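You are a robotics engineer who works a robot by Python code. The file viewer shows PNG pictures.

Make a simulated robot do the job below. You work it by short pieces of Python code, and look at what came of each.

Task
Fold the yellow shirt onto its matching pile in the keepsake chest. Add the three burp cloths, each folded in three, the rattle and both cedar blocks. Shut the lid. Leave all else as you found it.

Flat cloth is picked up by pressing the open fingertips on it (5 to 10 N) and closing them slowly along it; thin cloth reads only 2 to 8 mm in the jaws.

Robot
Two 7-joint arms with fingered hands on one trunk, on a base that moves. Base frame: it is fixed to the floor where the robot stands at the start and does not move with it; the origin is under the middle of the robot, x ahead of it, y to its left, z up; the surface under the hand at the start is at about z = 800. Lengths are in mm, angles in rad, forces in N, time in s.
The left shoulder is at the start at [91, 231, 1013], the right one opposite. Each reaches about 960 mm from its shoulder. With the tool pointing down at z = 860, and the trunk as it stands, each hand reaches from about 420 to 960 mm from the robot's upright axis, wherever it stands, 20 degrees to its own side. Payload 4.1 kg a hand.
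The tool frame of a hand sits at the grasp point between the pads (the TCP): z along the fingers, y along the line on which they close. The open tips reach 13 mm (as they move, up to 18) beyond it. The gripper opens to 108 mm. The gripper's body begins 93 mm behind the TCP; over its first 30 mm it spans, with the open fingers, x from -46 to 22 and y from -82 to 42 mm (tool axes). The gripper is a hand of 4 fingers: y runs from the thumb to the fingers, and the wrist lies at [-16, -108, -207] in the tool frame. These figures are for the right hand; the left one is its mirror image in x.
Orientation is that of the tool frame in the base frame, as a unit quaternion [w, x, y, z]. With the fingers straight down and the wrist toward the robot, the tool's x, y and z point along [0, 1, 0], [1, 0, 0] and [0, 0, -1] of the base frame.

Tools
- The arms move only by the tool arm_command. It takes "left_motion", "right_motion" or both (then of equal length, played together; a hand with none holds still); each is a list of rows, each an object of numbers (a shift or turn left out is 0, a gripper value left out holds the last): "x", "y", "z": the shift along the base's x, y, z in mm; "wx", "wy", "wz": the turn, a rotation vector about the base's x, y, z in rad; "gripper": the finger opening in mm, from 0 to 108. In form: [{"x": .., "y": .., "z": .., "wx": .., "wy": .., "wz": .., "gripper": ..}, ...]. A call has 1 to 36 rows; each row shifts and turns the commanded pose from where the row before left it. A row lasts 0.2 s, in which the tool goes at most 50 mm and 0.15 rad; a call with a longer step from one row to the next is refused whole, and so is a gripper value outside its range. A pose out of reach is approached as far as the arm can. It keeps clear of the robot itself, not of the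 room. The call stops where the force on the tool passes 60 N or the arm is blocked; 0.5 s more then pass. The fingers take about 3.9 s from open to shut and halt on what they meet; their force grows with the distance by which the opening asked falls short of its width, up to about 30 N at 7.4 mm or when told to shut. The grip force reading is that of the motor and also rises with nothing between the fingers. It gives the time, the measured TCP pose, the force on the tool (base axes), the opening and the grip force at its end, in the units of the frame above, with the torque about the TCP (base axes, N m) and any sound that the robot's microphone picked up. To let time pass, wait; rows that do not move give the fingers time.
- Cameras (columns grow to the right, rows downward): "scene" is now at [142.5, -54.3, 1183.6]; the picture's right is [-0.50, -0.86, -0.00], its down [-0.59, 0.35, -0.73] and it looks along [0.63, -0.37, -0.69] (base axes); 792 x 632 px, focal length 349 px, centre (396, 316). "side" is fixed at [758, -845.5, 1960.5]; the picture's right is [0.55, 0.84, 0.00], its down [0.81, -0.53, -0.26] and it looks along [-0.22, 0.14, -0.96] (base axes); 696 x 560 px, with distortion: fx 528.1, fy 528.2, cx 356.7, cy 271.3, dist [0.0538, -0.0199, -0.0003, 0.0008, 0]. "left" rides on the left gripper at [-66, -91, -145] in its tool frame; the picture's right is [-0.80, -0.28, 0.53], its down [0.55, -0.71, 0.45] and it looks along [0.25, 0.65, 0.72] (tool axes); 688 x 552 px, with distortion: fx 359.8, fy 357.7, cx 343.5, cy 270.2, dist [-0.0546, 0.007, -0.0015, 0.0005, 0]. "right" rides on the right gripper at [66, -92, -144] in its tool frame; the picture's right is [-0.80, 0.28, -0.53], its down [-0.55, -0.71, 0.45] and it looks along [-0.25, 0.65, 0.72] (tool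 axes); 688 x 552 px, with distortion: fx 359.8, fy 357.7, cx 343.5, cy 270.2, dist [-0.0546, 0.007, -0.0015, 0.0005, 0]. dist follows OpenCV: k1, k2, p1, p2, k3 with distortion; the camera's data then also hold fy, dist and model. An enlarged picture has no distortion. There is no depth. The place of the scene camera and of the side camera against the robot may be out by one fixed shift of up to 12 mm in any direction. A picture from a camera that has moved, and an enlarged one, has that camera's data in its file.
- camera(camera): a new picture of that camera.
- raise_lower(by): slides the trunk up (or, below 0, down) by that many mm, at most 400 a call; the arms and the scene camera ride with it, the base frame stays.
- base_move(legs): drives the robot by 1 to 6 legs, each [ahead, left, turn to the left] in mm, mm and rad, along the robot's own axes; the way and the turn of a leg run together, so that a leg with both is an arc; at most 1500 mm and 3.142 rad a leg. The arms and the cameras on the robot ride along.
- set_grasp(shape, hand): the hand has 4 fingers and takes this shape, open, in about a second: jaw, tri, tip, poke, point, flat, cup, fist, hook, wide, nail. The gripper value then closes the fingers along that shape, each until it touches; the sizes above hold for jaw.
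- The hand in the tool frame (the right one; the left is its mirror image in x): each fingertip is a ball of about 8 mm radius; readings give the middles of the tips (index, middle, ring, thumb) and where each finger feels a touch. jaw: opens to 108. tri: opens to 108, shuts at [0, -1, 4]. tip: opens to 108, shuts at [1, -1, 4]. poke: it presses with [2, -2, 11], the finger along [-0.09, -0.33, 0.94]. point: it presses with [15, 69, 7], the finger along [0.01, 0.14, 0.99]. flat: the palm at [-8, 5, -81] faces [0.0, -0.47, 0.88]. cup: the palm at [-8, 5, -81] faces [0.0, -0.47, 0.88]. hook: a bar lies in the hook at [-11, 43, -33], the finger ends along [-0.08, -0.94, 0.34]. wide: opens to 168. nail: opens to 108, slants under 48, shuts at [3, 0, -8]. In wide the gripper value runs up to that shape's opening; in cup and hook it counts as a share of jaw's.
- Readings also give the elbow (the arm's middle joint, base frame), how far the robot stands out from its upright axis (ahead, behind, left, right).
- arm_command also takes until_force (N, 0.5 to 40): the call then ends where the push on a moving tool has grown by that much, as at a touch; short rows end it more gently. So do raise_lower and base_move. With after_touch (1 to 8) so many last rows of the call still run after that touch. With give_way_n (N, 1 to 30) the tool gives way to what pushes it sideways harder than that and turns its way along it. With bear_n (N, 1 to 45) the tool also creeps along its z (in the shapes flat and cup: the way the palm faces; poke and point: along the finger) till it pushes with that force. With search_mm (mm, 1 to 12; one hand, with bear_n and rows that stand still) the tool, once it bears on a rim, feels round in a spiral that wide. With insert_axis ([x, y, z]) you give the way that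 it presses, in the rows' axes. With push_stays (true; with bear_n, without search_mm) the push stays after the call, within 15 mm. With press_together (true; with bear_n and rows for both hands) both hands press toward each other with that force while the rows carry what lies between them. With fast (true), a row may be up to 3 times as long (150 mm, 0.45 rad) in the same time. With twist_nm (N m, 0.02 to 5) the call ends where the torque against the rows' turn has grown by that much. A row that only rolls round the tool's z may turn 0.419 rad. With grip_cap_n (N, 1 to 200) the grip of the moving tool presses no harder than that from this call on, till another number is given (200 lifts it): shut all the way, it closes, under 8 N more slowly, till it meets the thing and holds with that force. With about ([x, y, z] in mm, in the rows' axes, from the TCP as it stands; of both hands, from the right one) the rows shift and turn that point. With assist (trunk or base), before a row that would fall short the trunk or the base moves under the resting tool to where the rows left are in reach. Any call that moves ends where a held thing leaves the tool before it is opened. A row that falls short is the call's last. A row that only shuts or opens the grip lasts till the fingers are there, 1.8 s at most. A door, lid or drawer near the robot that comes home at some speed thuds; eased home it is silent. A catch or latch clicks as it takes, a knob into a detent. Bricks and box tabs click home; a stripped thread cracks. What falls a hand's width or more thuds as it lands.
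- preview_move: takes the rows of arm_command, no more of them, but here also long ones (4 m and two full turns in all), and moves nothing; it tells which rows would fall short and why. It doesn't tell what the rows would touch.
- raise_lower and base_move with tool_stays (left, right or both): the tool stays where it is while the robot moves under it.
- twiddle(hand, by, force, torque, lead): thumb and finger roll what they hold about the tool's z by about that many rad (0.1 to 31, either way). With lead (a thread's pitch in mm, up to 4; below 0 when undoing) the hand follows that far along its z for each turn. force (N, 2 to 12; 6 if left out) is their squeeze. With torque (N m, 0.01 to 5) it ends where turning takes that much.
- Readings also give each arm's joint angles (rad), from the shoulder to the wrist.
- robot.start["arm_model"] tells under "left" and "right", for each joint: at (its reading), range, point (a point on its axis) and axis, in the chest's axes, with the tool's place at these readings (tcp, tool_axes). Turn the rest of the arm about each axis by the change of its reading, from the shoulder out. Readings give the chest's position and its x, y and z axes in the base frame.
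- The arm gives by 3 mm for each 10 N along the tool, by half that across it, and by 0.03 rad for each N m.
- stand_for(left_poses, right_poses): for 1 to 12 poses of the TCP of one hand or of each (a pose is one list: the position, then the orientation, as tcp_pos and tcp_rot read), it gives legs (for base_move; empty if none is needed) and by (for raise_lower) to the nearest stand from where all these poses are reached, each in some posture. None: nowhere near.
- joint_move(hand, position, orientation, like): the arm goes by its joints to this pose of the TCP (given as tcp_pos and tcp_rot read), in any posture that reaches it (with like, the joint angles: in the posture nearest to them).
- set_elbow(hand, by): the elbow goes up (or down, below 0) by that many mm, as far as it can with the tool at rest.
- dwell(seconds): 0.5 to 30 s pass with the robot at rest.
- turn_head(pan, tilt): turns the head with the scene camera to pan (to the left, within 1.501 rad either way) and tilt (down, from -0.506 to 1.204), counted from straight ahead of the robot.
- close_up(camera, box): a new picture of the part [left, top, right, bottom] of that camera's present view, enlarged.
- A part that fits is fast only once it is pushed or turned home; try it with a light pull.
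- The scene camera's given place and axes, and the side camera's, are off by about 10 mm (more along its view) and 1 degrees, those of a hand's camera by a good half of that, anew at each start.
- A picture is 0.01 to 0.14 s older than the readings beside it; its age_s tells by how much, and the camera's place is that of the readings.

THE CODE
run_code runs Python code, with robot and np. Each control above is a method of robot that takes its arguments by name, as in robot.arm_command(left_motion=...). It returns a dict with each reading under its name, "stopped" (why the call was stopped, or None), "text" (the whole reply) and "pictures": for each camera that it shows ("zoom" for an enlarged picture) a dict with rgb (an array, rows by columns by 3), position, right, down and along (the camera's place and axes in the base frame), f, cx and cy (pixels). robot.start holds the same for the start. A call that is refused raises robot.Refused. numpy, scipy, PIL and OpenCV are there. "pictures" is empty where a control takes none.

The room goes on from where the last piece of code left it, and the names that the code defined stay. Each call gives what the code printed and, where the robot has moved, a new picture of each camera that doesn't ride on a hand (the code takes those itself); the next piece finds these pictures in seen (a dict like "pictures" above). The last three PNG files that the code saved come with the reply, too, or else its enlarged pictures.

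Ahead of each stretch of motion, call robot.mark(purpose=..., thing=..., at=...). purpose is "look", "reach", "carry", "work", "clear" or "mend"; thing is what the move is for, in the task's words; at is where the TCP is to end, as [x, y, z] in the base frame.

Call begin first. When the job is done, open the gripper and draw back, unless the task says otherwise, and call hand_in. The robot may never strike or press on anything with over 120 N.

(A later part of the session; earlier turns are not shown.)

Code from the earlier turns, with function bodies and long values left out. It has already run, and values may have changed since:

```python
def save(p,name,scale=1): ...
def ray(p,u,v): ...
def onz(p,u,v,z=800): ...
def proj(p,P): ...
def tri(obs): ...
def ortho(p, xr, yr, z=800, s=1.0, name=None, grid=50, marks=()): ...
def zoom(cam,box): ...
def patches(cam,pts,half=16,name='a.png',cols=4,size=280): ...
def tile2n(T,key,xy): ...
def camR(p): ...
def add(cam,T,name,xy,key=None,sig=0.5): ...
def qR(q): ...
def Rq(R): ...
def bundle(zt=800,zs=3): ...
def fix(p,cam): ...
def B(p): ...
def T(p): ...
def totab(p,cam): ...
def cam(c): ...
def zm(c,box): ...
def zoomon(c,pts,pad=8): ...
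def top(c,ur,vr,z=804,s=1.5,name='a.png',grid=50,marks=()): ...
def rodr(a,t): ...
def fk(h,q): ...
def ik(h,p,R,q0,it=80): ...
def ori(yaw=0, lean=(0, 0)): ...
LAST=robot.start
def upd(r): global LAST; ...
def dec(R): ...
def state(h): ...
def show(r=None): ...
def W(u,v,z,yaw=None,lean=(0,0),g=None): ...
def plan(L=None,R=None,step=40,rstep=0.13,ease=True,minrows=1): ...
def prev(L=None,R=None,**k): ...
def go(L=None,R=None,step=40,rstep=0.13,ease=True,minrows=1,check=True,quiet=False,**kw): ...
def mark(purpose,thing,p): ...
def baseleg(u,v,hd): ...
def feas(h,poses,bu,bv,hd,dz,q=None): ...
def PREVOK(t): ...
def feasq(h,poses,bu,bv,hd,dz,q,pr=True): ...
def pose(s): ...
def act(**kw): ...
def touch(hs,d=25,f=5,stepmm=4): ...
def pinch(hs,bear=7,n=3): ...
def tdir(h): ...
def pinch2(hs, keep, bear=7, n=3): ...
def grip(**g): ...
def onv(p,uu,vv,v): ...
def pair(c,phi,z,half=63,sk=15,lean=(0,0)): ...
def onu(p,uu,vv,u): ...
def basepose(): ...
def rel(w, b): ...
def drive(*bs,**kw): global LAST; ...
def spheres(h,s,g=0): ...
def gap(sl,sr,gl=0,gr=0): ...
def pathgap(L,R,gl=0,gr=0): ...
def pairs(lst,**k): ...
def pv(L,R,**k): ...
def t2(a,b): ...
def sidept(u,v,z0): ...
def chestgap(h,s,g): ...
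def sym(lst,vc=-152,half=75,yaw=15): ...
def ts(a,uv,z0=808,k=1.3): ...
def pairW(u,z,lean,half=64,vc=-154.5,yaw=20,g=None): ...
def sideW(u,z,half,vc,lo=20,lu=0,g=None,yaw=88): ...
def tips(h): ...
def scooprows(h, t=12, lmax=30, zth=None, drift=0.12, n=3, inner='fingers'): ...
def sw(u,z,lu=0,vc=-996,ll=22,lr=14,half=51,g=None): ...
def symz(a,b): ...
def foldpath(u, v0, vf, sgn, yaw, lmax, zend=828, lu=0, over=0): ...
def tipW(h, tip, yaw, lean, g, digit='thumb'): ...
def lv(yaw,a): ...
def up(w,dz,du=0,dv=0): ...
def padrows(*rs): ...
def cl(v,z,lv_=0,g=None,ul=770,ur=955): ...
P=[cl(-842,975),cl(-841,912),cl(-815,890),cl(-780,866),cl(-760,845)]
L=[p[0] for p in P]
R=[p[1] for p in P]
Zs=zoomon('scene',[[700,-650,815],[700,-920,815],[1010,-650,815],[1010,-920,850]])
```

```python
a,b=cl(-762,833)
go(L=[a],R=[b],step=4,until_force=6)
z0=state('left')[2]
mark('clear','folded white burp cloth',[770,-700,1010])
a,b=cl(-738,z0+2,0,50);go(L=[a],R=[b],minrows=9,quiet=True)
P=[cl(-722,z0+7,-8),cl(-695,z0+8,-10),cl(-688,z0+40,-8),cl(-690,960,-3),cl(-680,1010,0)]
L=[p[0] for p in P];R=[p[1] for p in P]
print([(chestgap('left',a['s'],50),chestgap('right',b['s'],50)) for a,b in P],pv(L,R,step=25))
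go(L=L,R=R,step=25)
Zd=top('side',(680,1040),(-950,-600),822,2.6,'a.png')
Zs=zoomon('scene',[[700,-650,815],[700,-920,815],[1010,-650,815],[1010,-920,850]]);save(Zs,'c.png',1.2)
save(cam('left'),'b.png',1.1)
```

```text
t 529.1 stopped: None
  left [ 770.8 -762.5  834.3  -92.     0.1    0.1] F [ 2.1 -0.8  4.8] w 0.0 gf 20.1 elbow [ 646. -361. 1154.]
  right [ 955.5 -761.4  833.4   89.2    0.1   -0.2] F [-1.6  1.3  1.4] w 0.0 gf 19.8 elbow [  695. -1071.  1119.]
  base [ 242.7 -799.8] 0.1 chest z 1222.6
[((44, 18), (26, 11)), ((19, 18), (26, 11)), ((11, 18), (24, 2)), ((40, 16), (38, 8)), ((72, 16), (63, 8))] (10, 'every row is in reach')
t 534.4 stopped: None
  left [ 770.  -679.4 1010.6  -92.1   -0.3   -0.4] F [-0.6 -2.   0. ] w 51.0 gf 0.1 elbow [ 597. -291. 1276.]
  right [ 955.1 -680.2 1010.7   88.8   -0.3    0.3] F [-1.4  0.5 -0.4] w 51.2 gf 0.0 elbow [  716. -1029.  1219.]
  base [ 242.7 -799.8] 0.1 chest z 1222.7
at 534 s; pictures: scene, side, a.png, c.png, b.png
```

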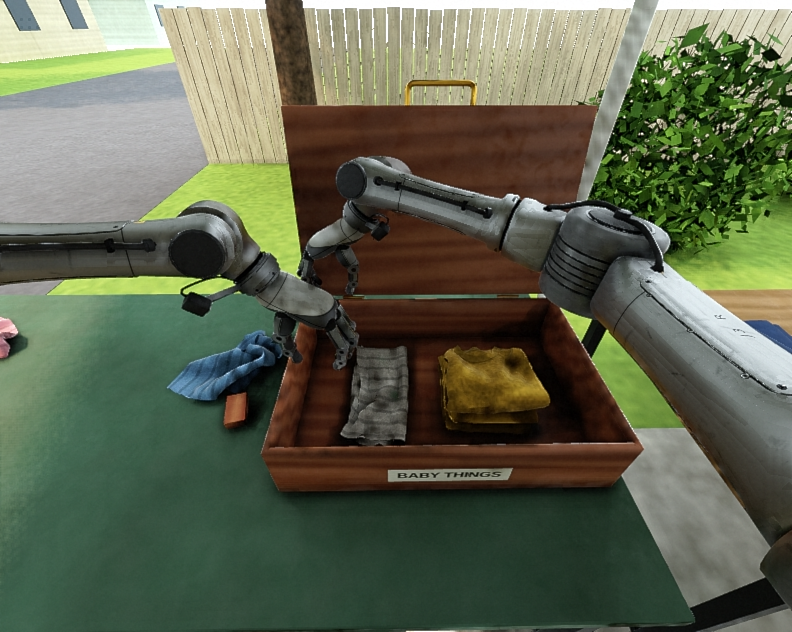

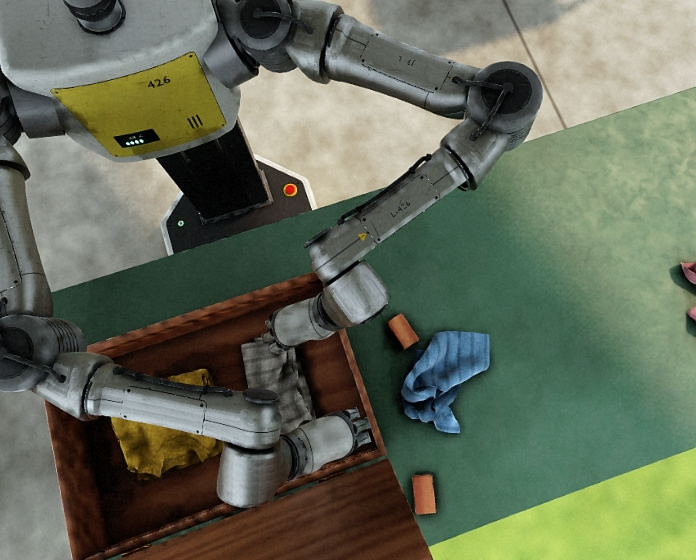

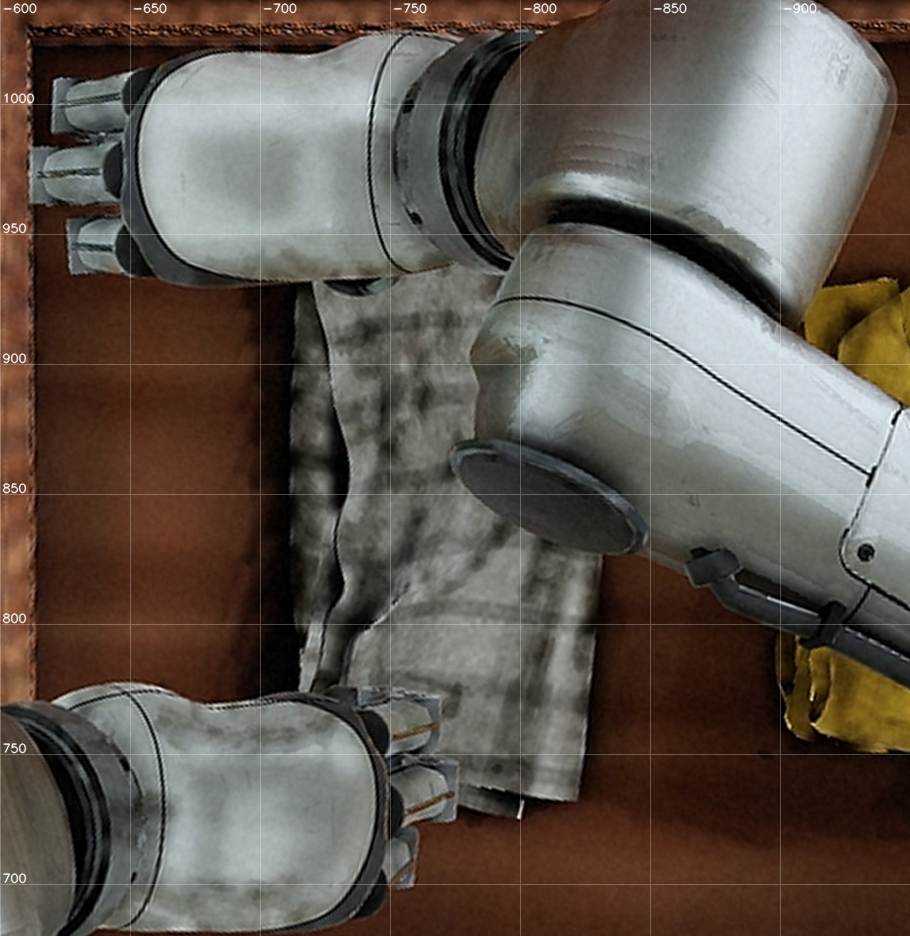

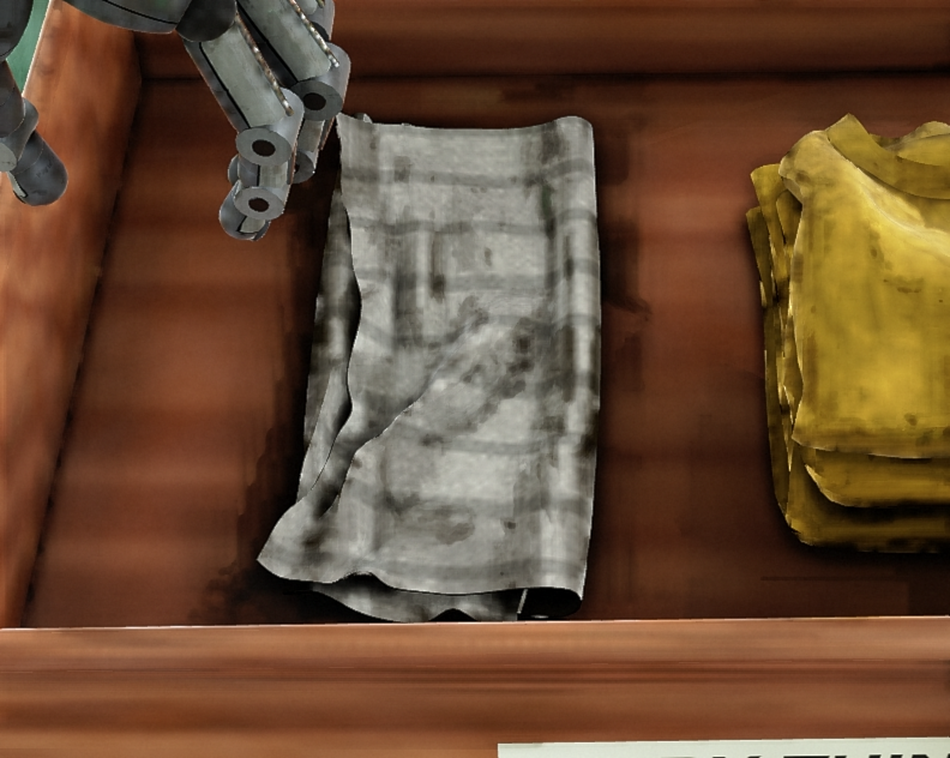

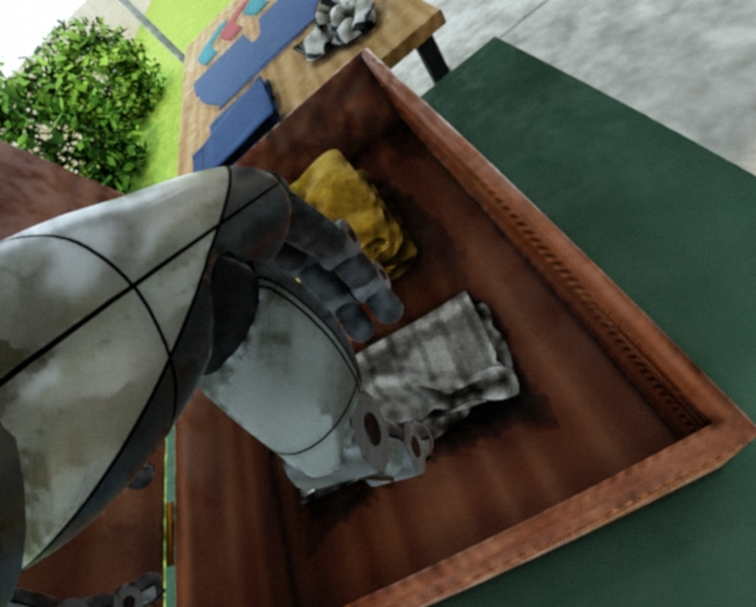

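```python
mark('reach','blue burp cloth corner',[905,-328,815])
drive((243,-330,0))
Zd=top('side',(780,1100),(-600,-230),803,3,'a.png')
Zs=top('scene',(780,1100),(-600,-230),803,3,'b.png')
save(cam('left'),'c.png',1.2)
```

```text
t 537.7 stopped: None
  left [ 773.4 -212.8 1010.3  -92.5   -0.1   -0. ] F [-0.1 -0.2  0.8] w 51.0 gf 0.1 elbow [ 602.  177. 1276.]
  right [ 958.3 -214.  1010.2   88.6   -0.3    0.3] F [-0.  -0.6  0.2] w 51.2 gf 0.0 elbow [ 717. -562. 1219.]
  base [ 243.7 -331.8] -0.6 chest z 1222.7
at 538 s; pictures: scene, side, a.png, b.png, c.png
```

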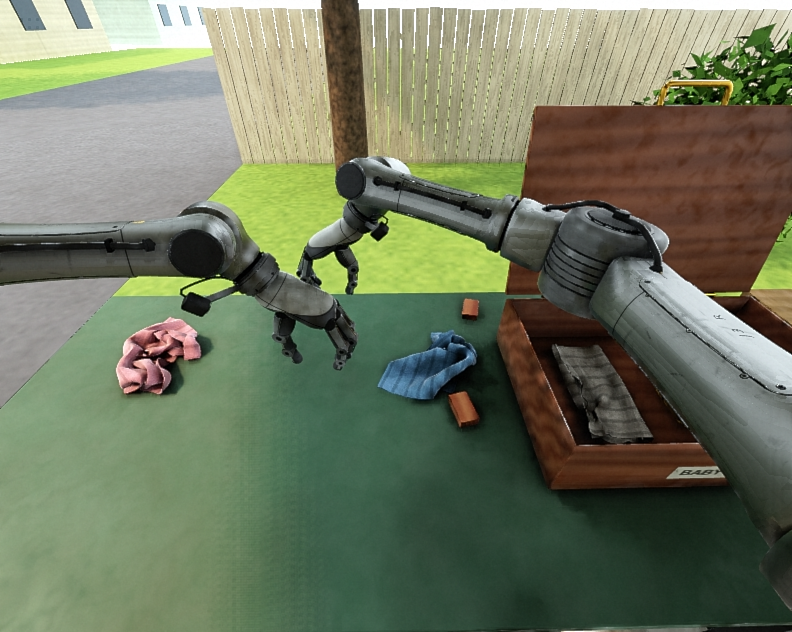

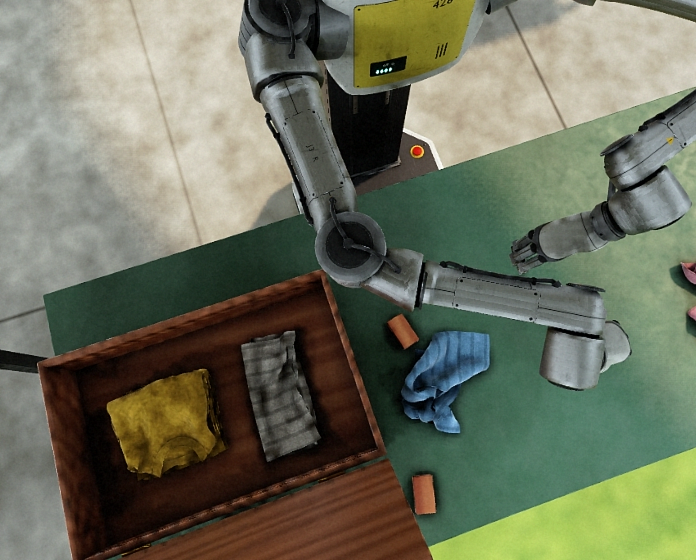

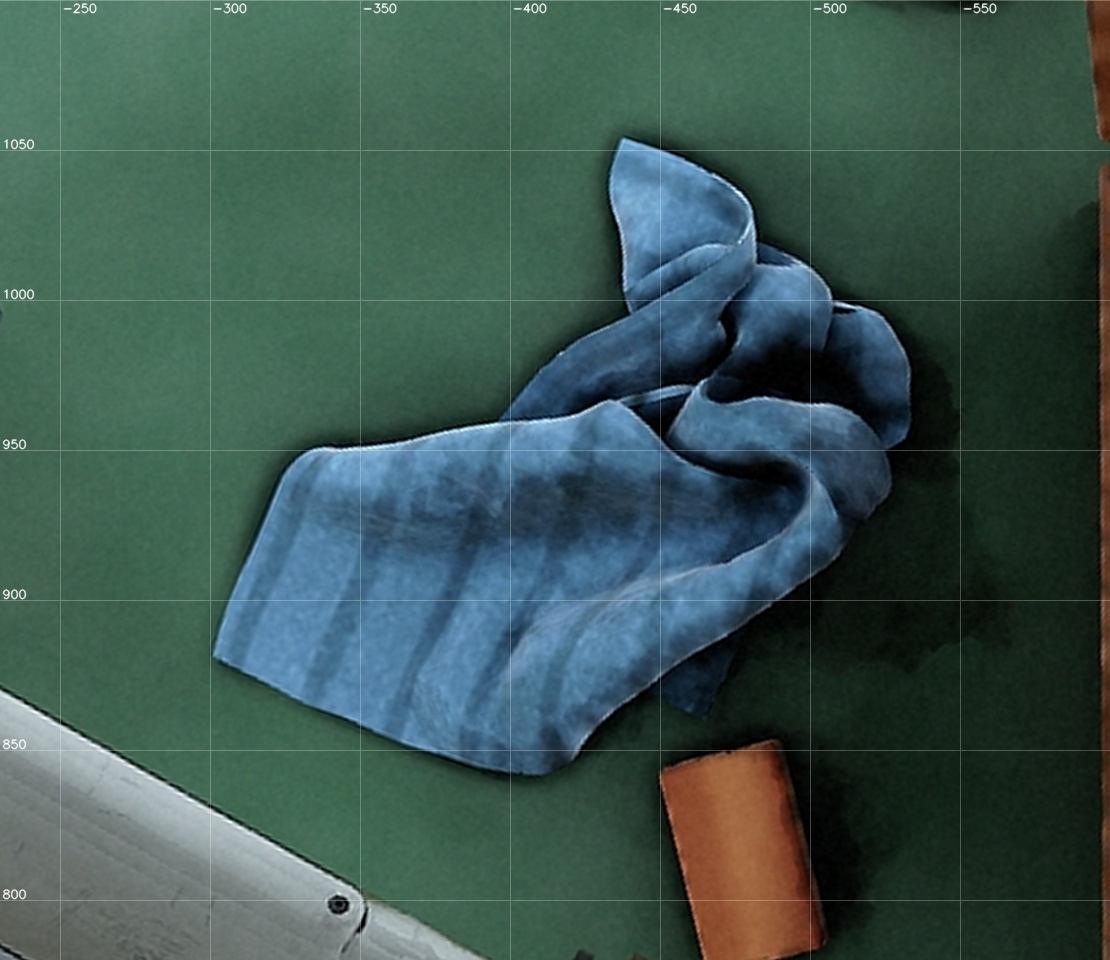

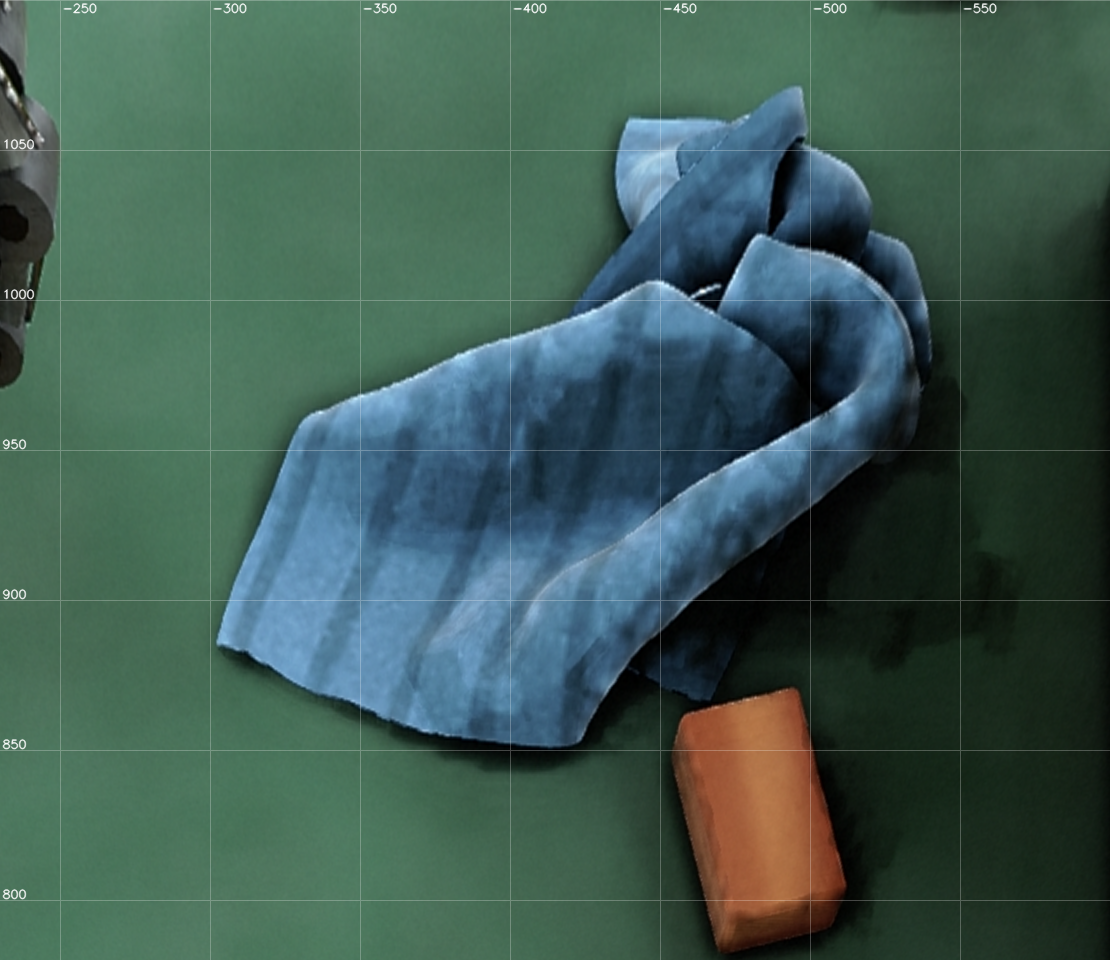

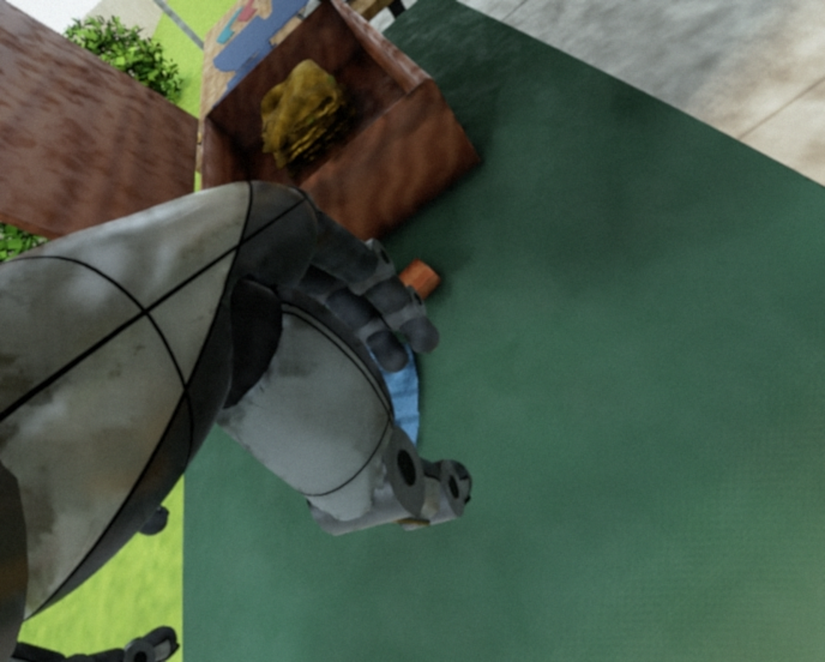

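```python
aL=tipW('left',(879.5,-324,818),-23,lv(-23,-0.9),38)
L=[W(775,-205,985,-80,(0,0),g=38),W(820,-250,930,-50,(0,0)),up(aL,35,-8,8),aL]
R=[W(930,-400,1030,85,(0,0),g=42),W(860,-520,1040,80,(0,0)),W(800,-570,1040,75,(0,0)),W(790,-575,1040,75,(0,0))]
print(pathgap(L,R,40,44),pv(L,R,step=45),[chestgap('right',w['s'],44) for w in R])
go(L=L,R=R,step=45)
print(tips('left'))
pl=zoomon('left',[[840,-280,800],[840,-400,800],[960,-280,800],[960,-400,830]]);ortho(pl,(830,970),(-410,-270),802,5,'a.png',20,[tuple(t[:2]) for t in tips('left')])
```

```text
[(84, 11, 20), (143, 10, 1), (158, 20, 1), (158, 20, 1)] (16, 'every row is in reach') [(133, 15), (108, 16), (95, 16), (95, 16)]
t 542.1 stopped: None
  left [ 903.9 -335.3  821.7  -23.2   -0.6    0. ] F [ 0.5 -1.3 -0.1] w 38.7 gf 0.2 elbow [ 659.   29. 1073.]
  right [ 790.2 -575.6 1040.1   75.2   -0.1   -0.1] F [-0.9  0.3 -0.8] w 41.8 gf 0.0 elbow [ 512. -907. 1265.]
  base [ 243.7 -331.9] -0.6 chest z 1223.2
[[ 925.2 -353.7  817. ]
 [ 931.9 -336.8  818.5]
 [ 940.6 -321.1  820.6]
 [ 879.8 -322.3  817.9]]
at 542 s; pictures: scene, side, a.png
```

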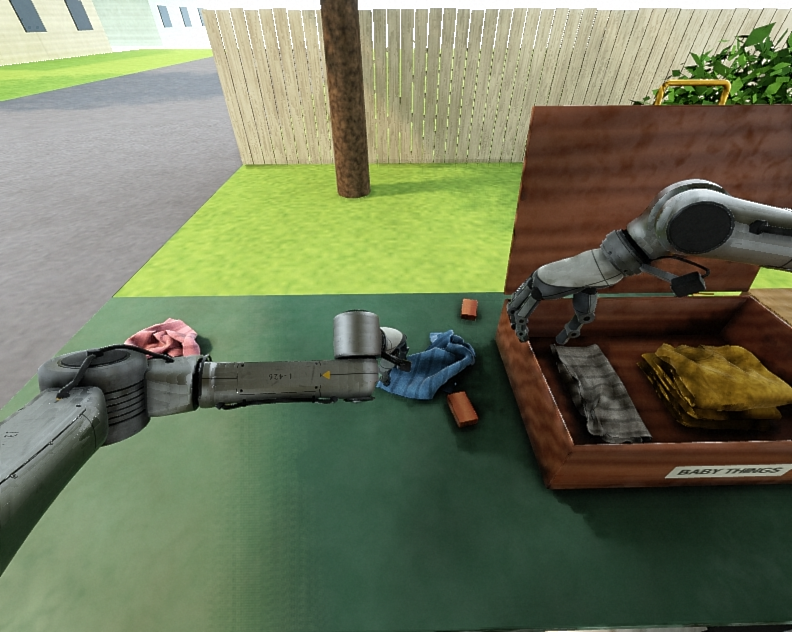

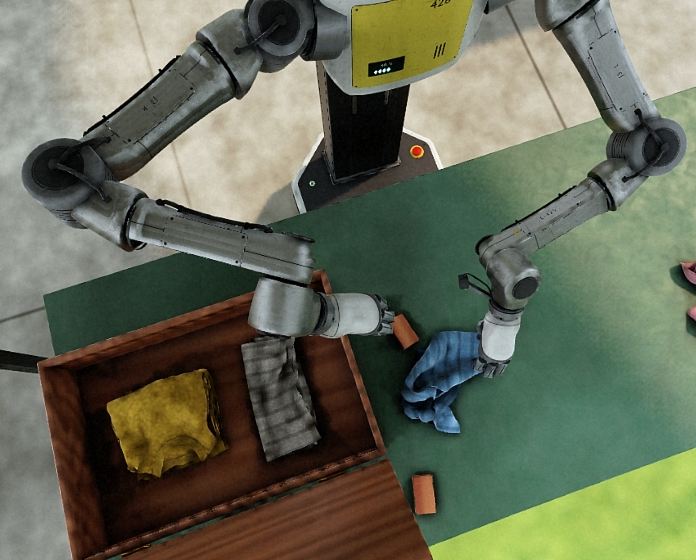

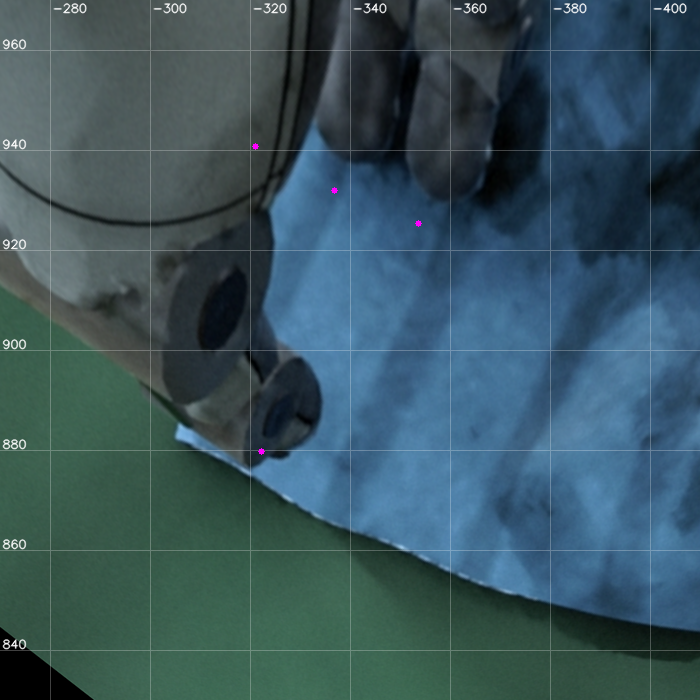

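```python
go(L=[W(904,-340,819,-23,lv(-23,-1.0))],step=8,quiet=True)
touch(['left'],d=12,stepmm=3)
print(tips('left'))
pinch2(['left'],{'left':0.0},bear=8)
mark('work','blue burp cloth spreading',[980,0,850])
go(L=[W(902,-325,865,-32,(0,0))],step=18)
print(LAST['left_fingertips'])
save(cam('left'),'a.png',1.1)
pr=zoomon('right',[[830,-280,800],[830,-540,800],[1060,-280,800],[1060,-540,830]]);save(pr,'b.png',1.2)
```

```text
t 544.1 stopped: stopped in row 4 (left hand): the force on the tool changed by as much as was asked; the commanded pose now lies on the row's line, as far along as the tool got
  left [ 904.2 -340.3  814.2  -22.7   -1.     0.5] F [ 1.1 -0.9  2.7] w 38.9 gf 0.1 elbow [ 658.   24. 1066.]
  right [ 789.9 -575.7 1040.1   75.2   -0.1   -0.1] F [-1.8  0.2  0. ] w 41.8 gf 0.0 elbow [ 512. -907. 1265.]
  base [ 243.7 -331.9] -0.6 chest z 1223.1
[[ 925.8 -358.5  809.7]
 [ 932.3 -341.5  811.2]
 [ 940.9 -325.8  813.2]
 [ 880.1 -327.5  810.2]]
t 549.0 stopped: None
  left [ 904.2 -340.7  815.   -22.7   -1.2    0.7] F [ 1.6 -2.4  8.6] w 0.0 gf 19.8 elbow [ 657.   25. 1065.]
  right [ 789.8 -575.8 1040.4   75.2   -0.1   -0.1] F [-1.4  0.3 -0.2] w 41.8 gf 0.0 elbow [ 512. -907. 1265.]
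  base [ 243.7 -331.9] -0.6 chest z 1223.2
left [[-7.3, 3.5, 4.1], [8.2, 2.4, 5.5], [27.2, -0.3, 0.9], [-0.6, -9.6, 4.3]] None
t 550.4 stopped: None
  left [ 901.7 -324.4  861.   -31.9    0.4   -0.1] F [ 1.4 -2.4  0.1] w 0.0 gf 19.5 elbow [ 666.   52. 1110.]
  right [ 790.1 -575.8 1040.3   75.2   -0.1   -0.1] F [-1.3  0.8  0.3] w 41.8 gf 0.1 elbow [ 511. -907. 1265.]
  base [ 243.7 -331.9] -0.6 chest z 1223.2
[[-7.3, 3.5, 4.1], [8.2, 2.4, 5.5], [27.2, -0.3, 0.9], [-0.6, -9.6, 4.3]]
at 550 s; pictures: scene, side, a.png, b.png
```

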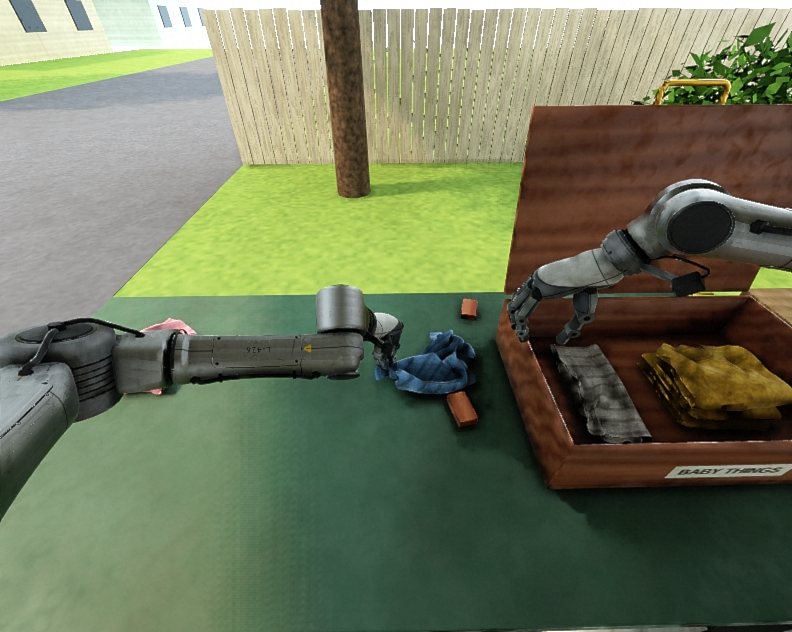

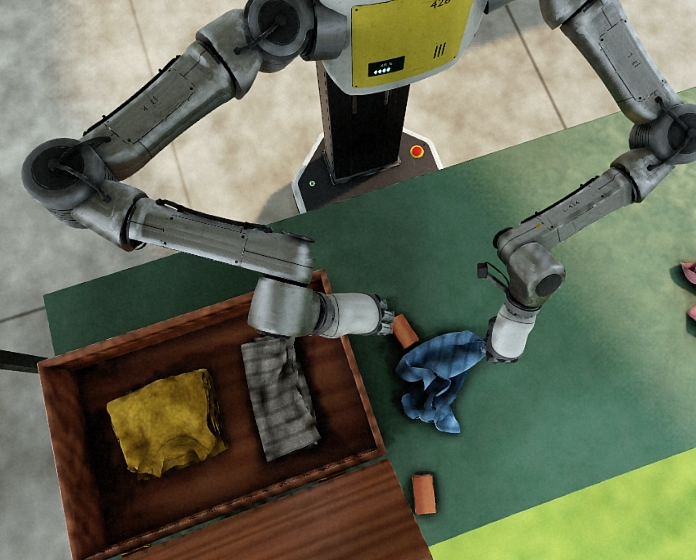

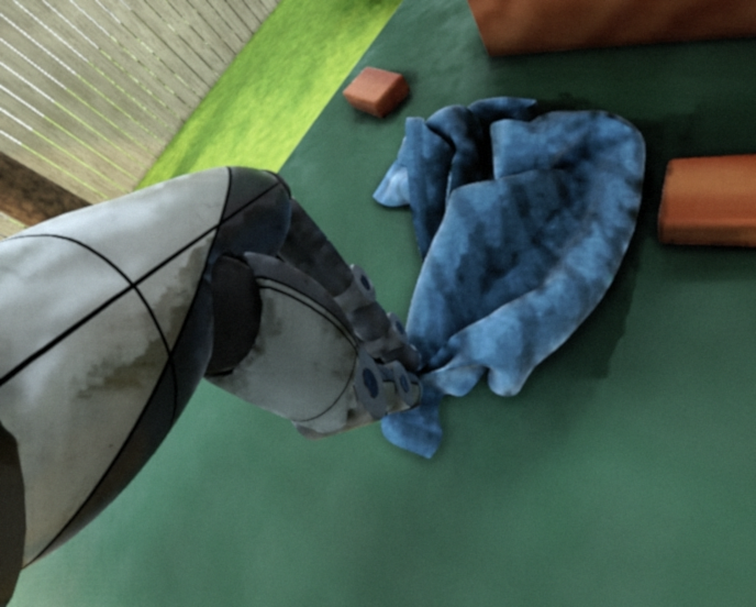

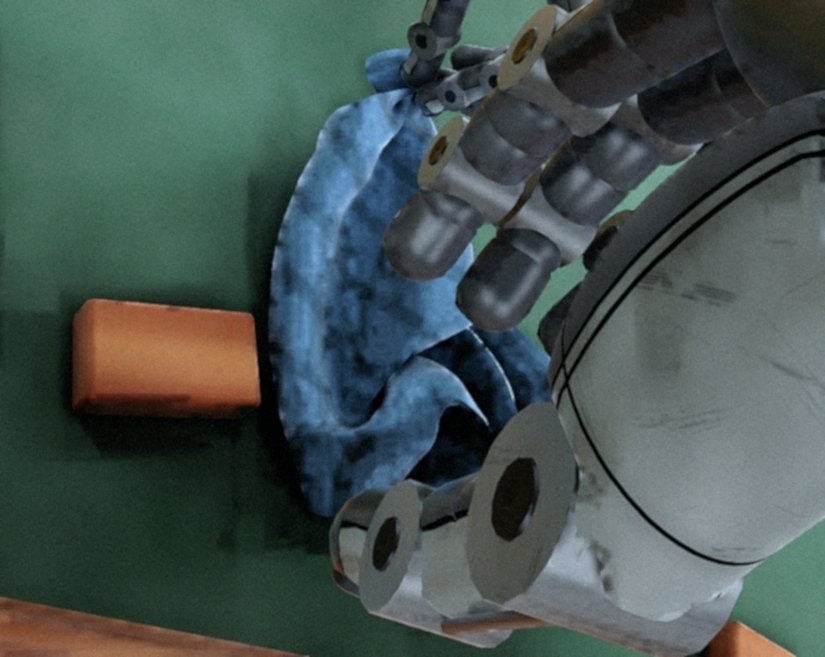

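```python
pl=zm('left',[300,260,520,440]);save(pl,'a.png',1.3)
Zs=zoomon('scene',[[840,-270,800],[840,-440,800],[980,-270,800],[980,-440,880]]);save(Zs,'b.png',1.2)
pr=zoomon('right',[[850,-270,800],[850,-400,800],[960,-270,800],[960,-400,860]]);save(pr,'c.png',1.2)
```

```text
at 550 s; pictures: a.png, b.png, c.png
```

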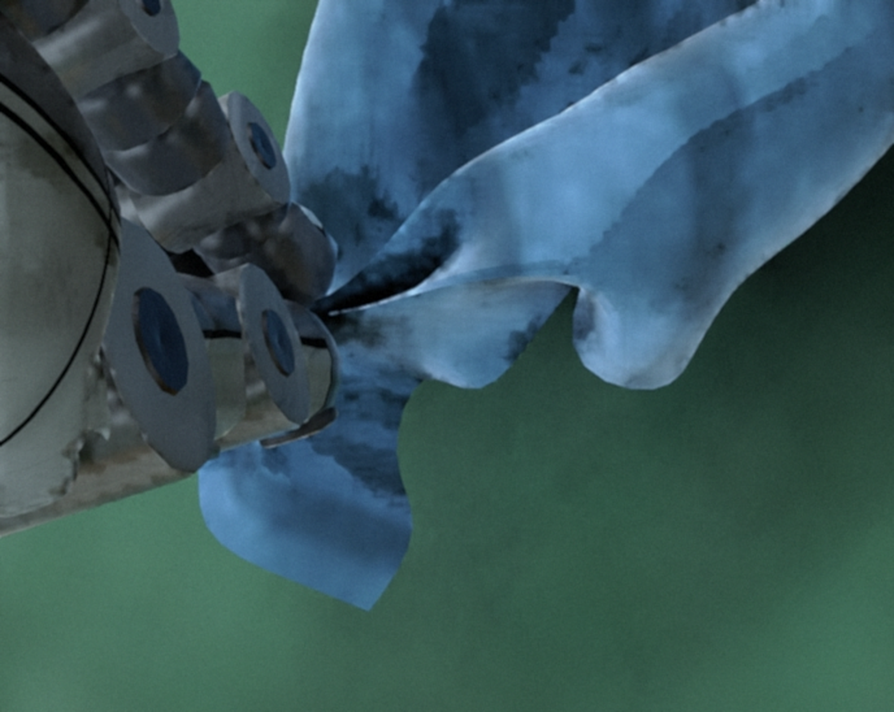

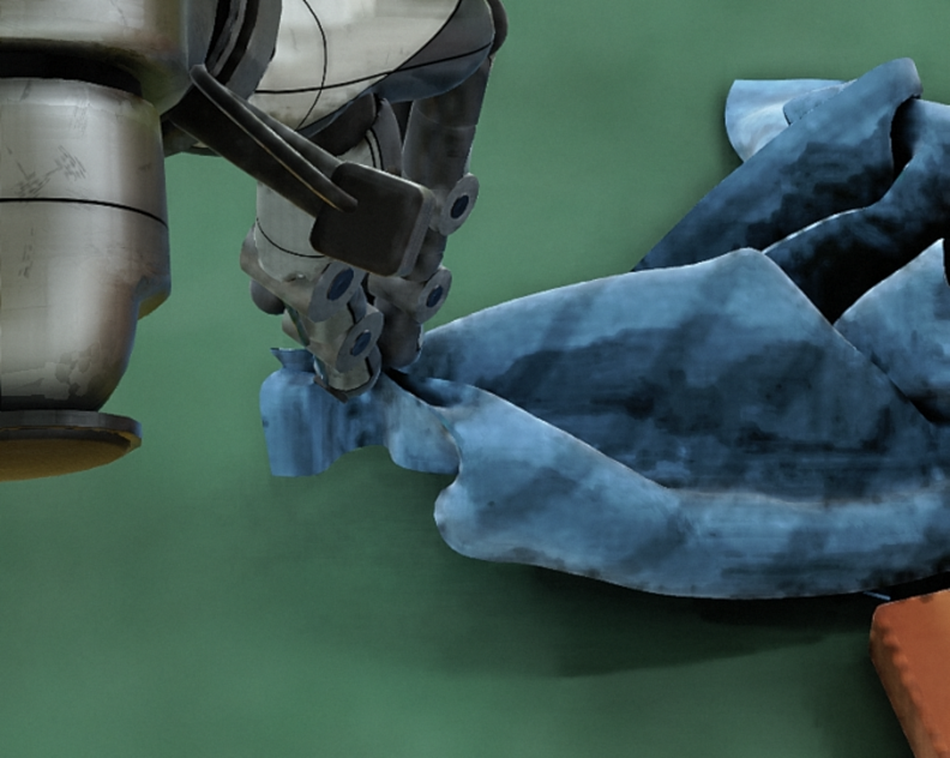

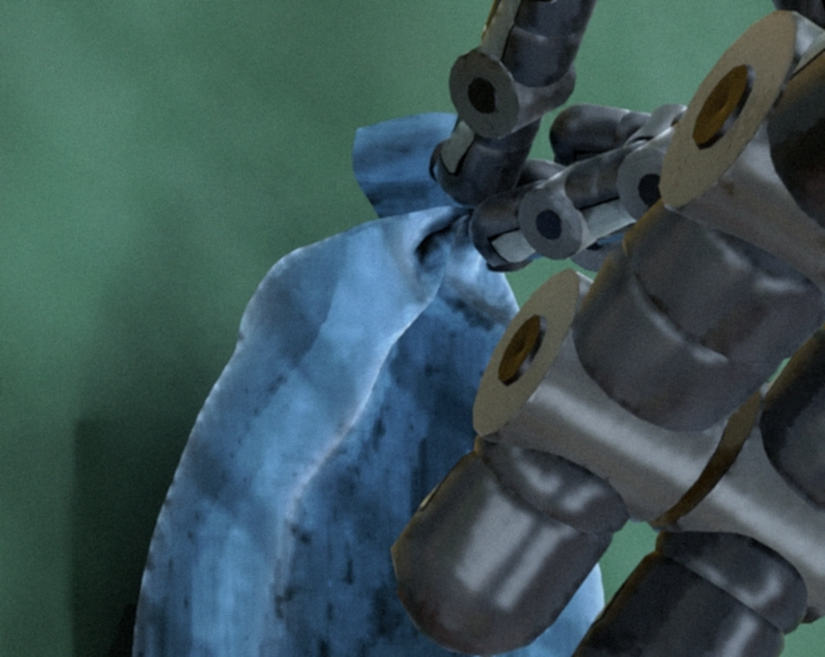

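```python
print(tri([(pl,370/1.3,610/1.3),(Zs,272/1.2,474/1.2),(pr,357/1.2,128/1.2)]))
print(tri([(pl,470/1.3,387/1.3),(Zs,420/1.2,470/1.2)]))
print(tri([(pl,640/1.3,388/1.3),(Zs,440/1.2,530/1.2)]))
```

```text
(array([ 875.31930511, -305.27159056,  840.36725116]), [2.6, 2.4, 0.6])
(array([ 876.05441882, -338.65335658,  842.10572681]), [2.0, 2.0])
(array([ 857.00661484, -346.1245062 ,  842.71126927]), [0.8, 0.8])
at 550 s; pictures: none, as the robot has not moved
```

```python
L=[W(915,-250,940,-50,(0,0)),W(935,-150,1000,-70,(0,0)),W(950,-50,1010,-85,(0,0))]
print(pv(L,None,step=35))
go(L=L,step=35)
print(LAST['left_fingertips'])
Zd=top('side',(740,1100),(-560,40),803,2,'a.png')
Zs=zoomon('scene',[[780,0,800],[780,-520,800],[1060,-520,800],[950,-50,1030]]);save(Zs,'b.png',1.3)
save(cam('right'),'c.png',1.2)
```

```text
(11, 'every row is in reach')
t 553.9 stopped: None
  left [ 950.3  -50.4 1009.7  -85.1    0.1    0. ] F [ 0.  -0.8  1.1] w 0.0 gf 19.8 elbow [ 624.  156. 1242.]
  right [ 790.1 -574.8 1040.4   75.2   -0.1   -0.1] F [-2.2 -0.2  0.8] w 41.8 gf 0.0 elbow [ 511. -907. 1265.]
  base [ 243.7 -331.9] -0.6 chest z 1223.3
[[-8.2, 3.1, 5.3], [9.0, -3.3, 1.9], [27.2, -0.3, 0.9], [-1.2, -6.9, 2.3]]
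at 554 s; pictures: scene, side, a.png, b.png, c.png
```

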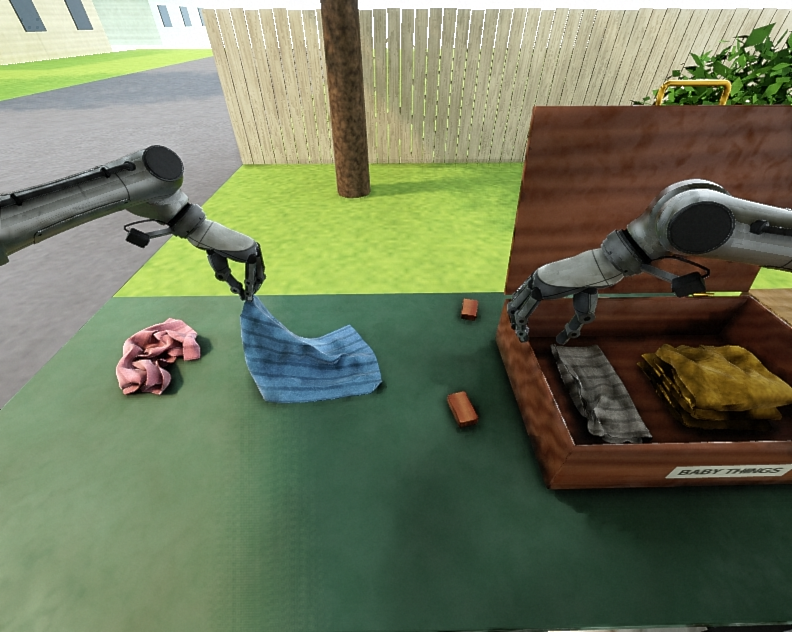

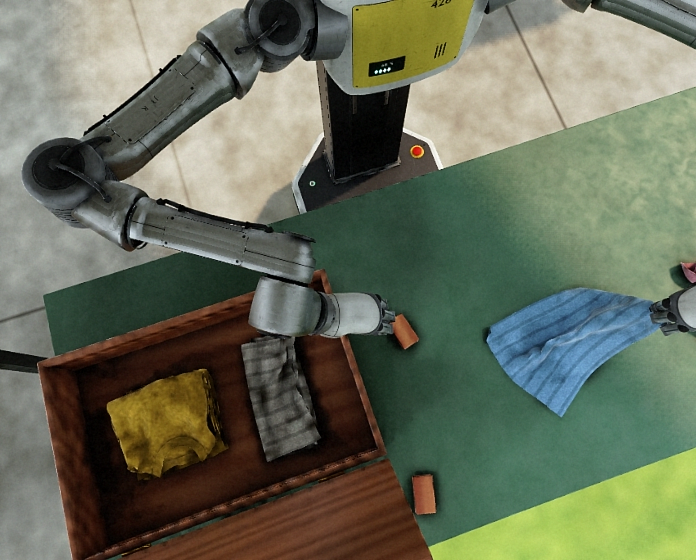

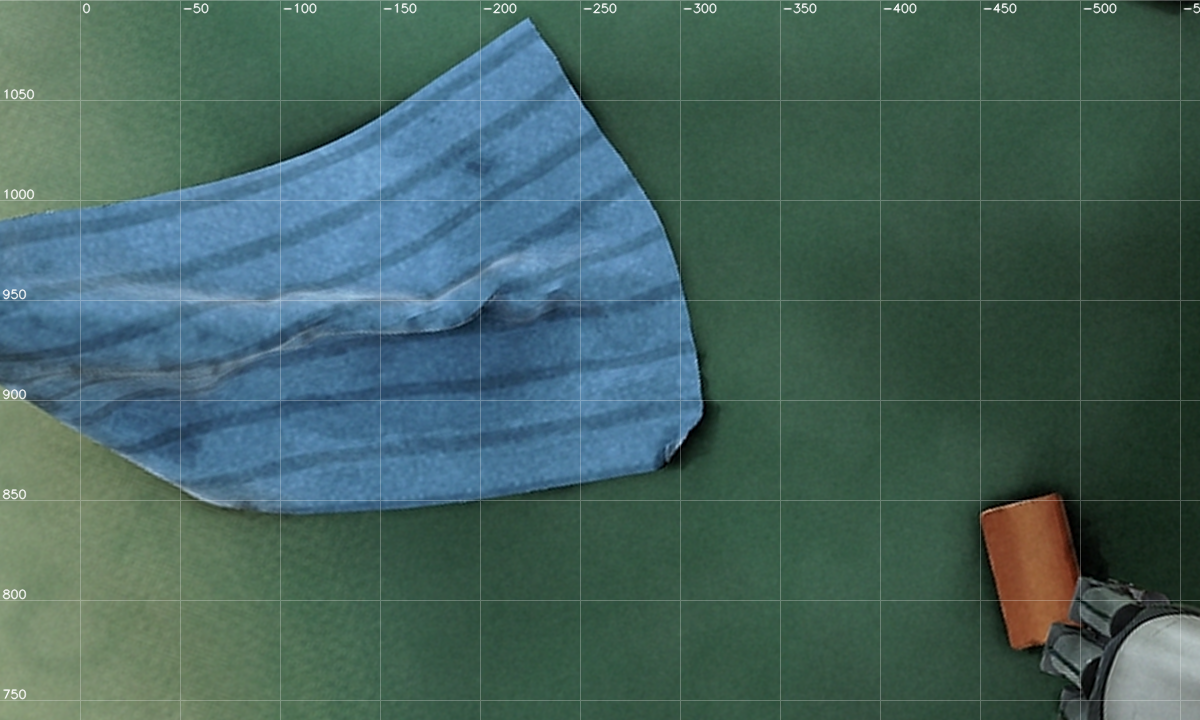

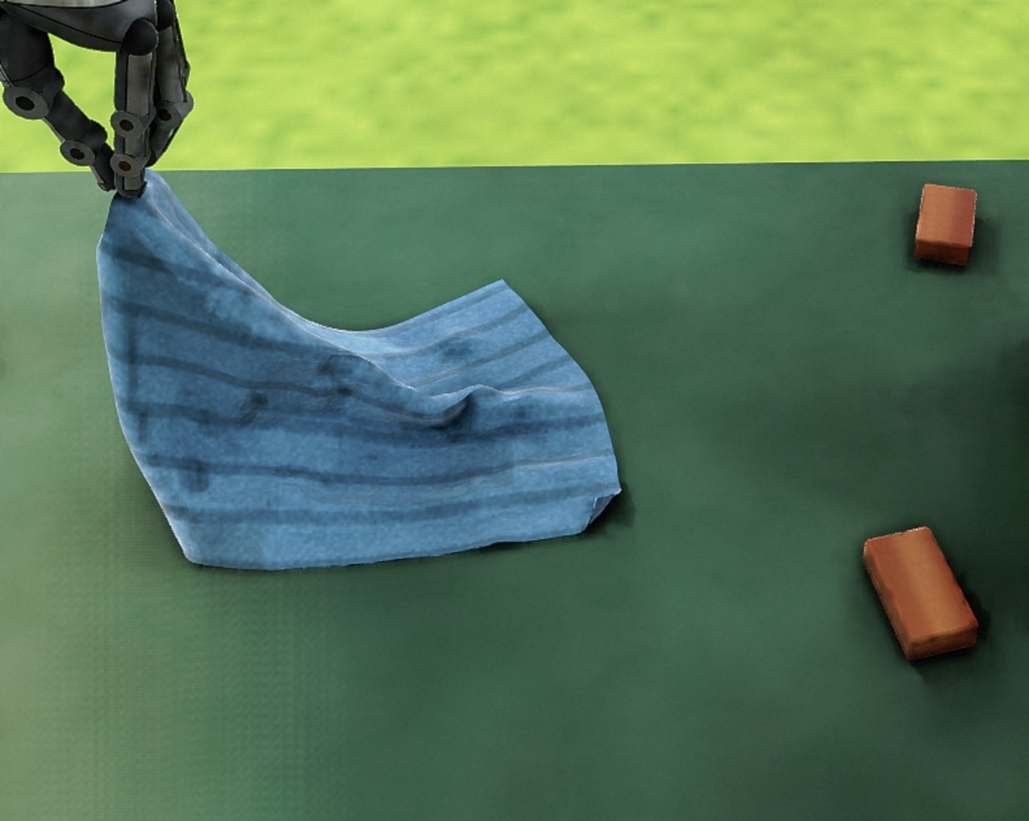

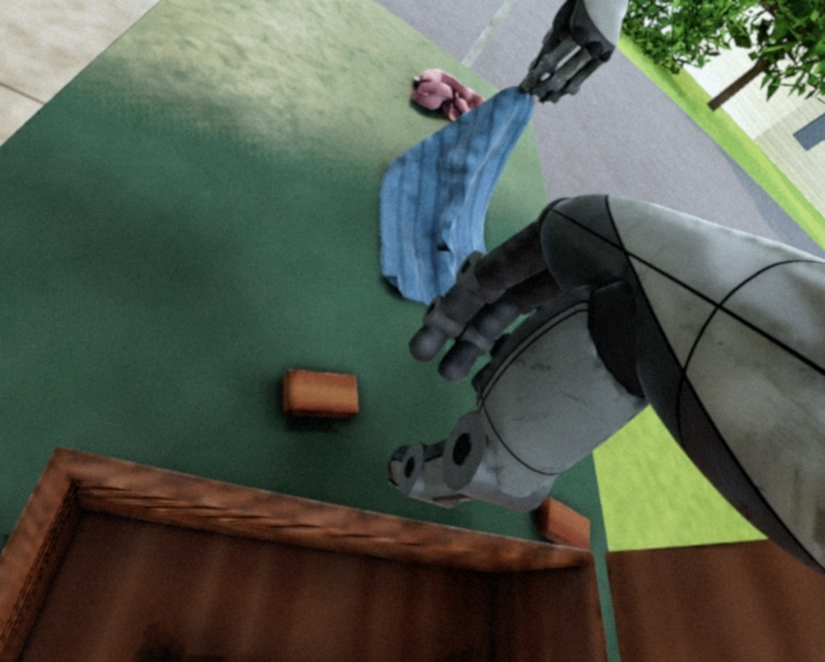

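```python
pl=cam('left');save(pl,'a.png',1.4)
print(pl['position'])
pl2=zoomon('left',[[820,30,800],[820,-150,800],[1020,30,800],[1020,-150,800],[950,-50,1000]]);save(pl2,'b.png',1.3)
```

```text
[ 880.66375967   30.229671   1154.14975306]
at 554 s; pictures: a.png, b.png
```

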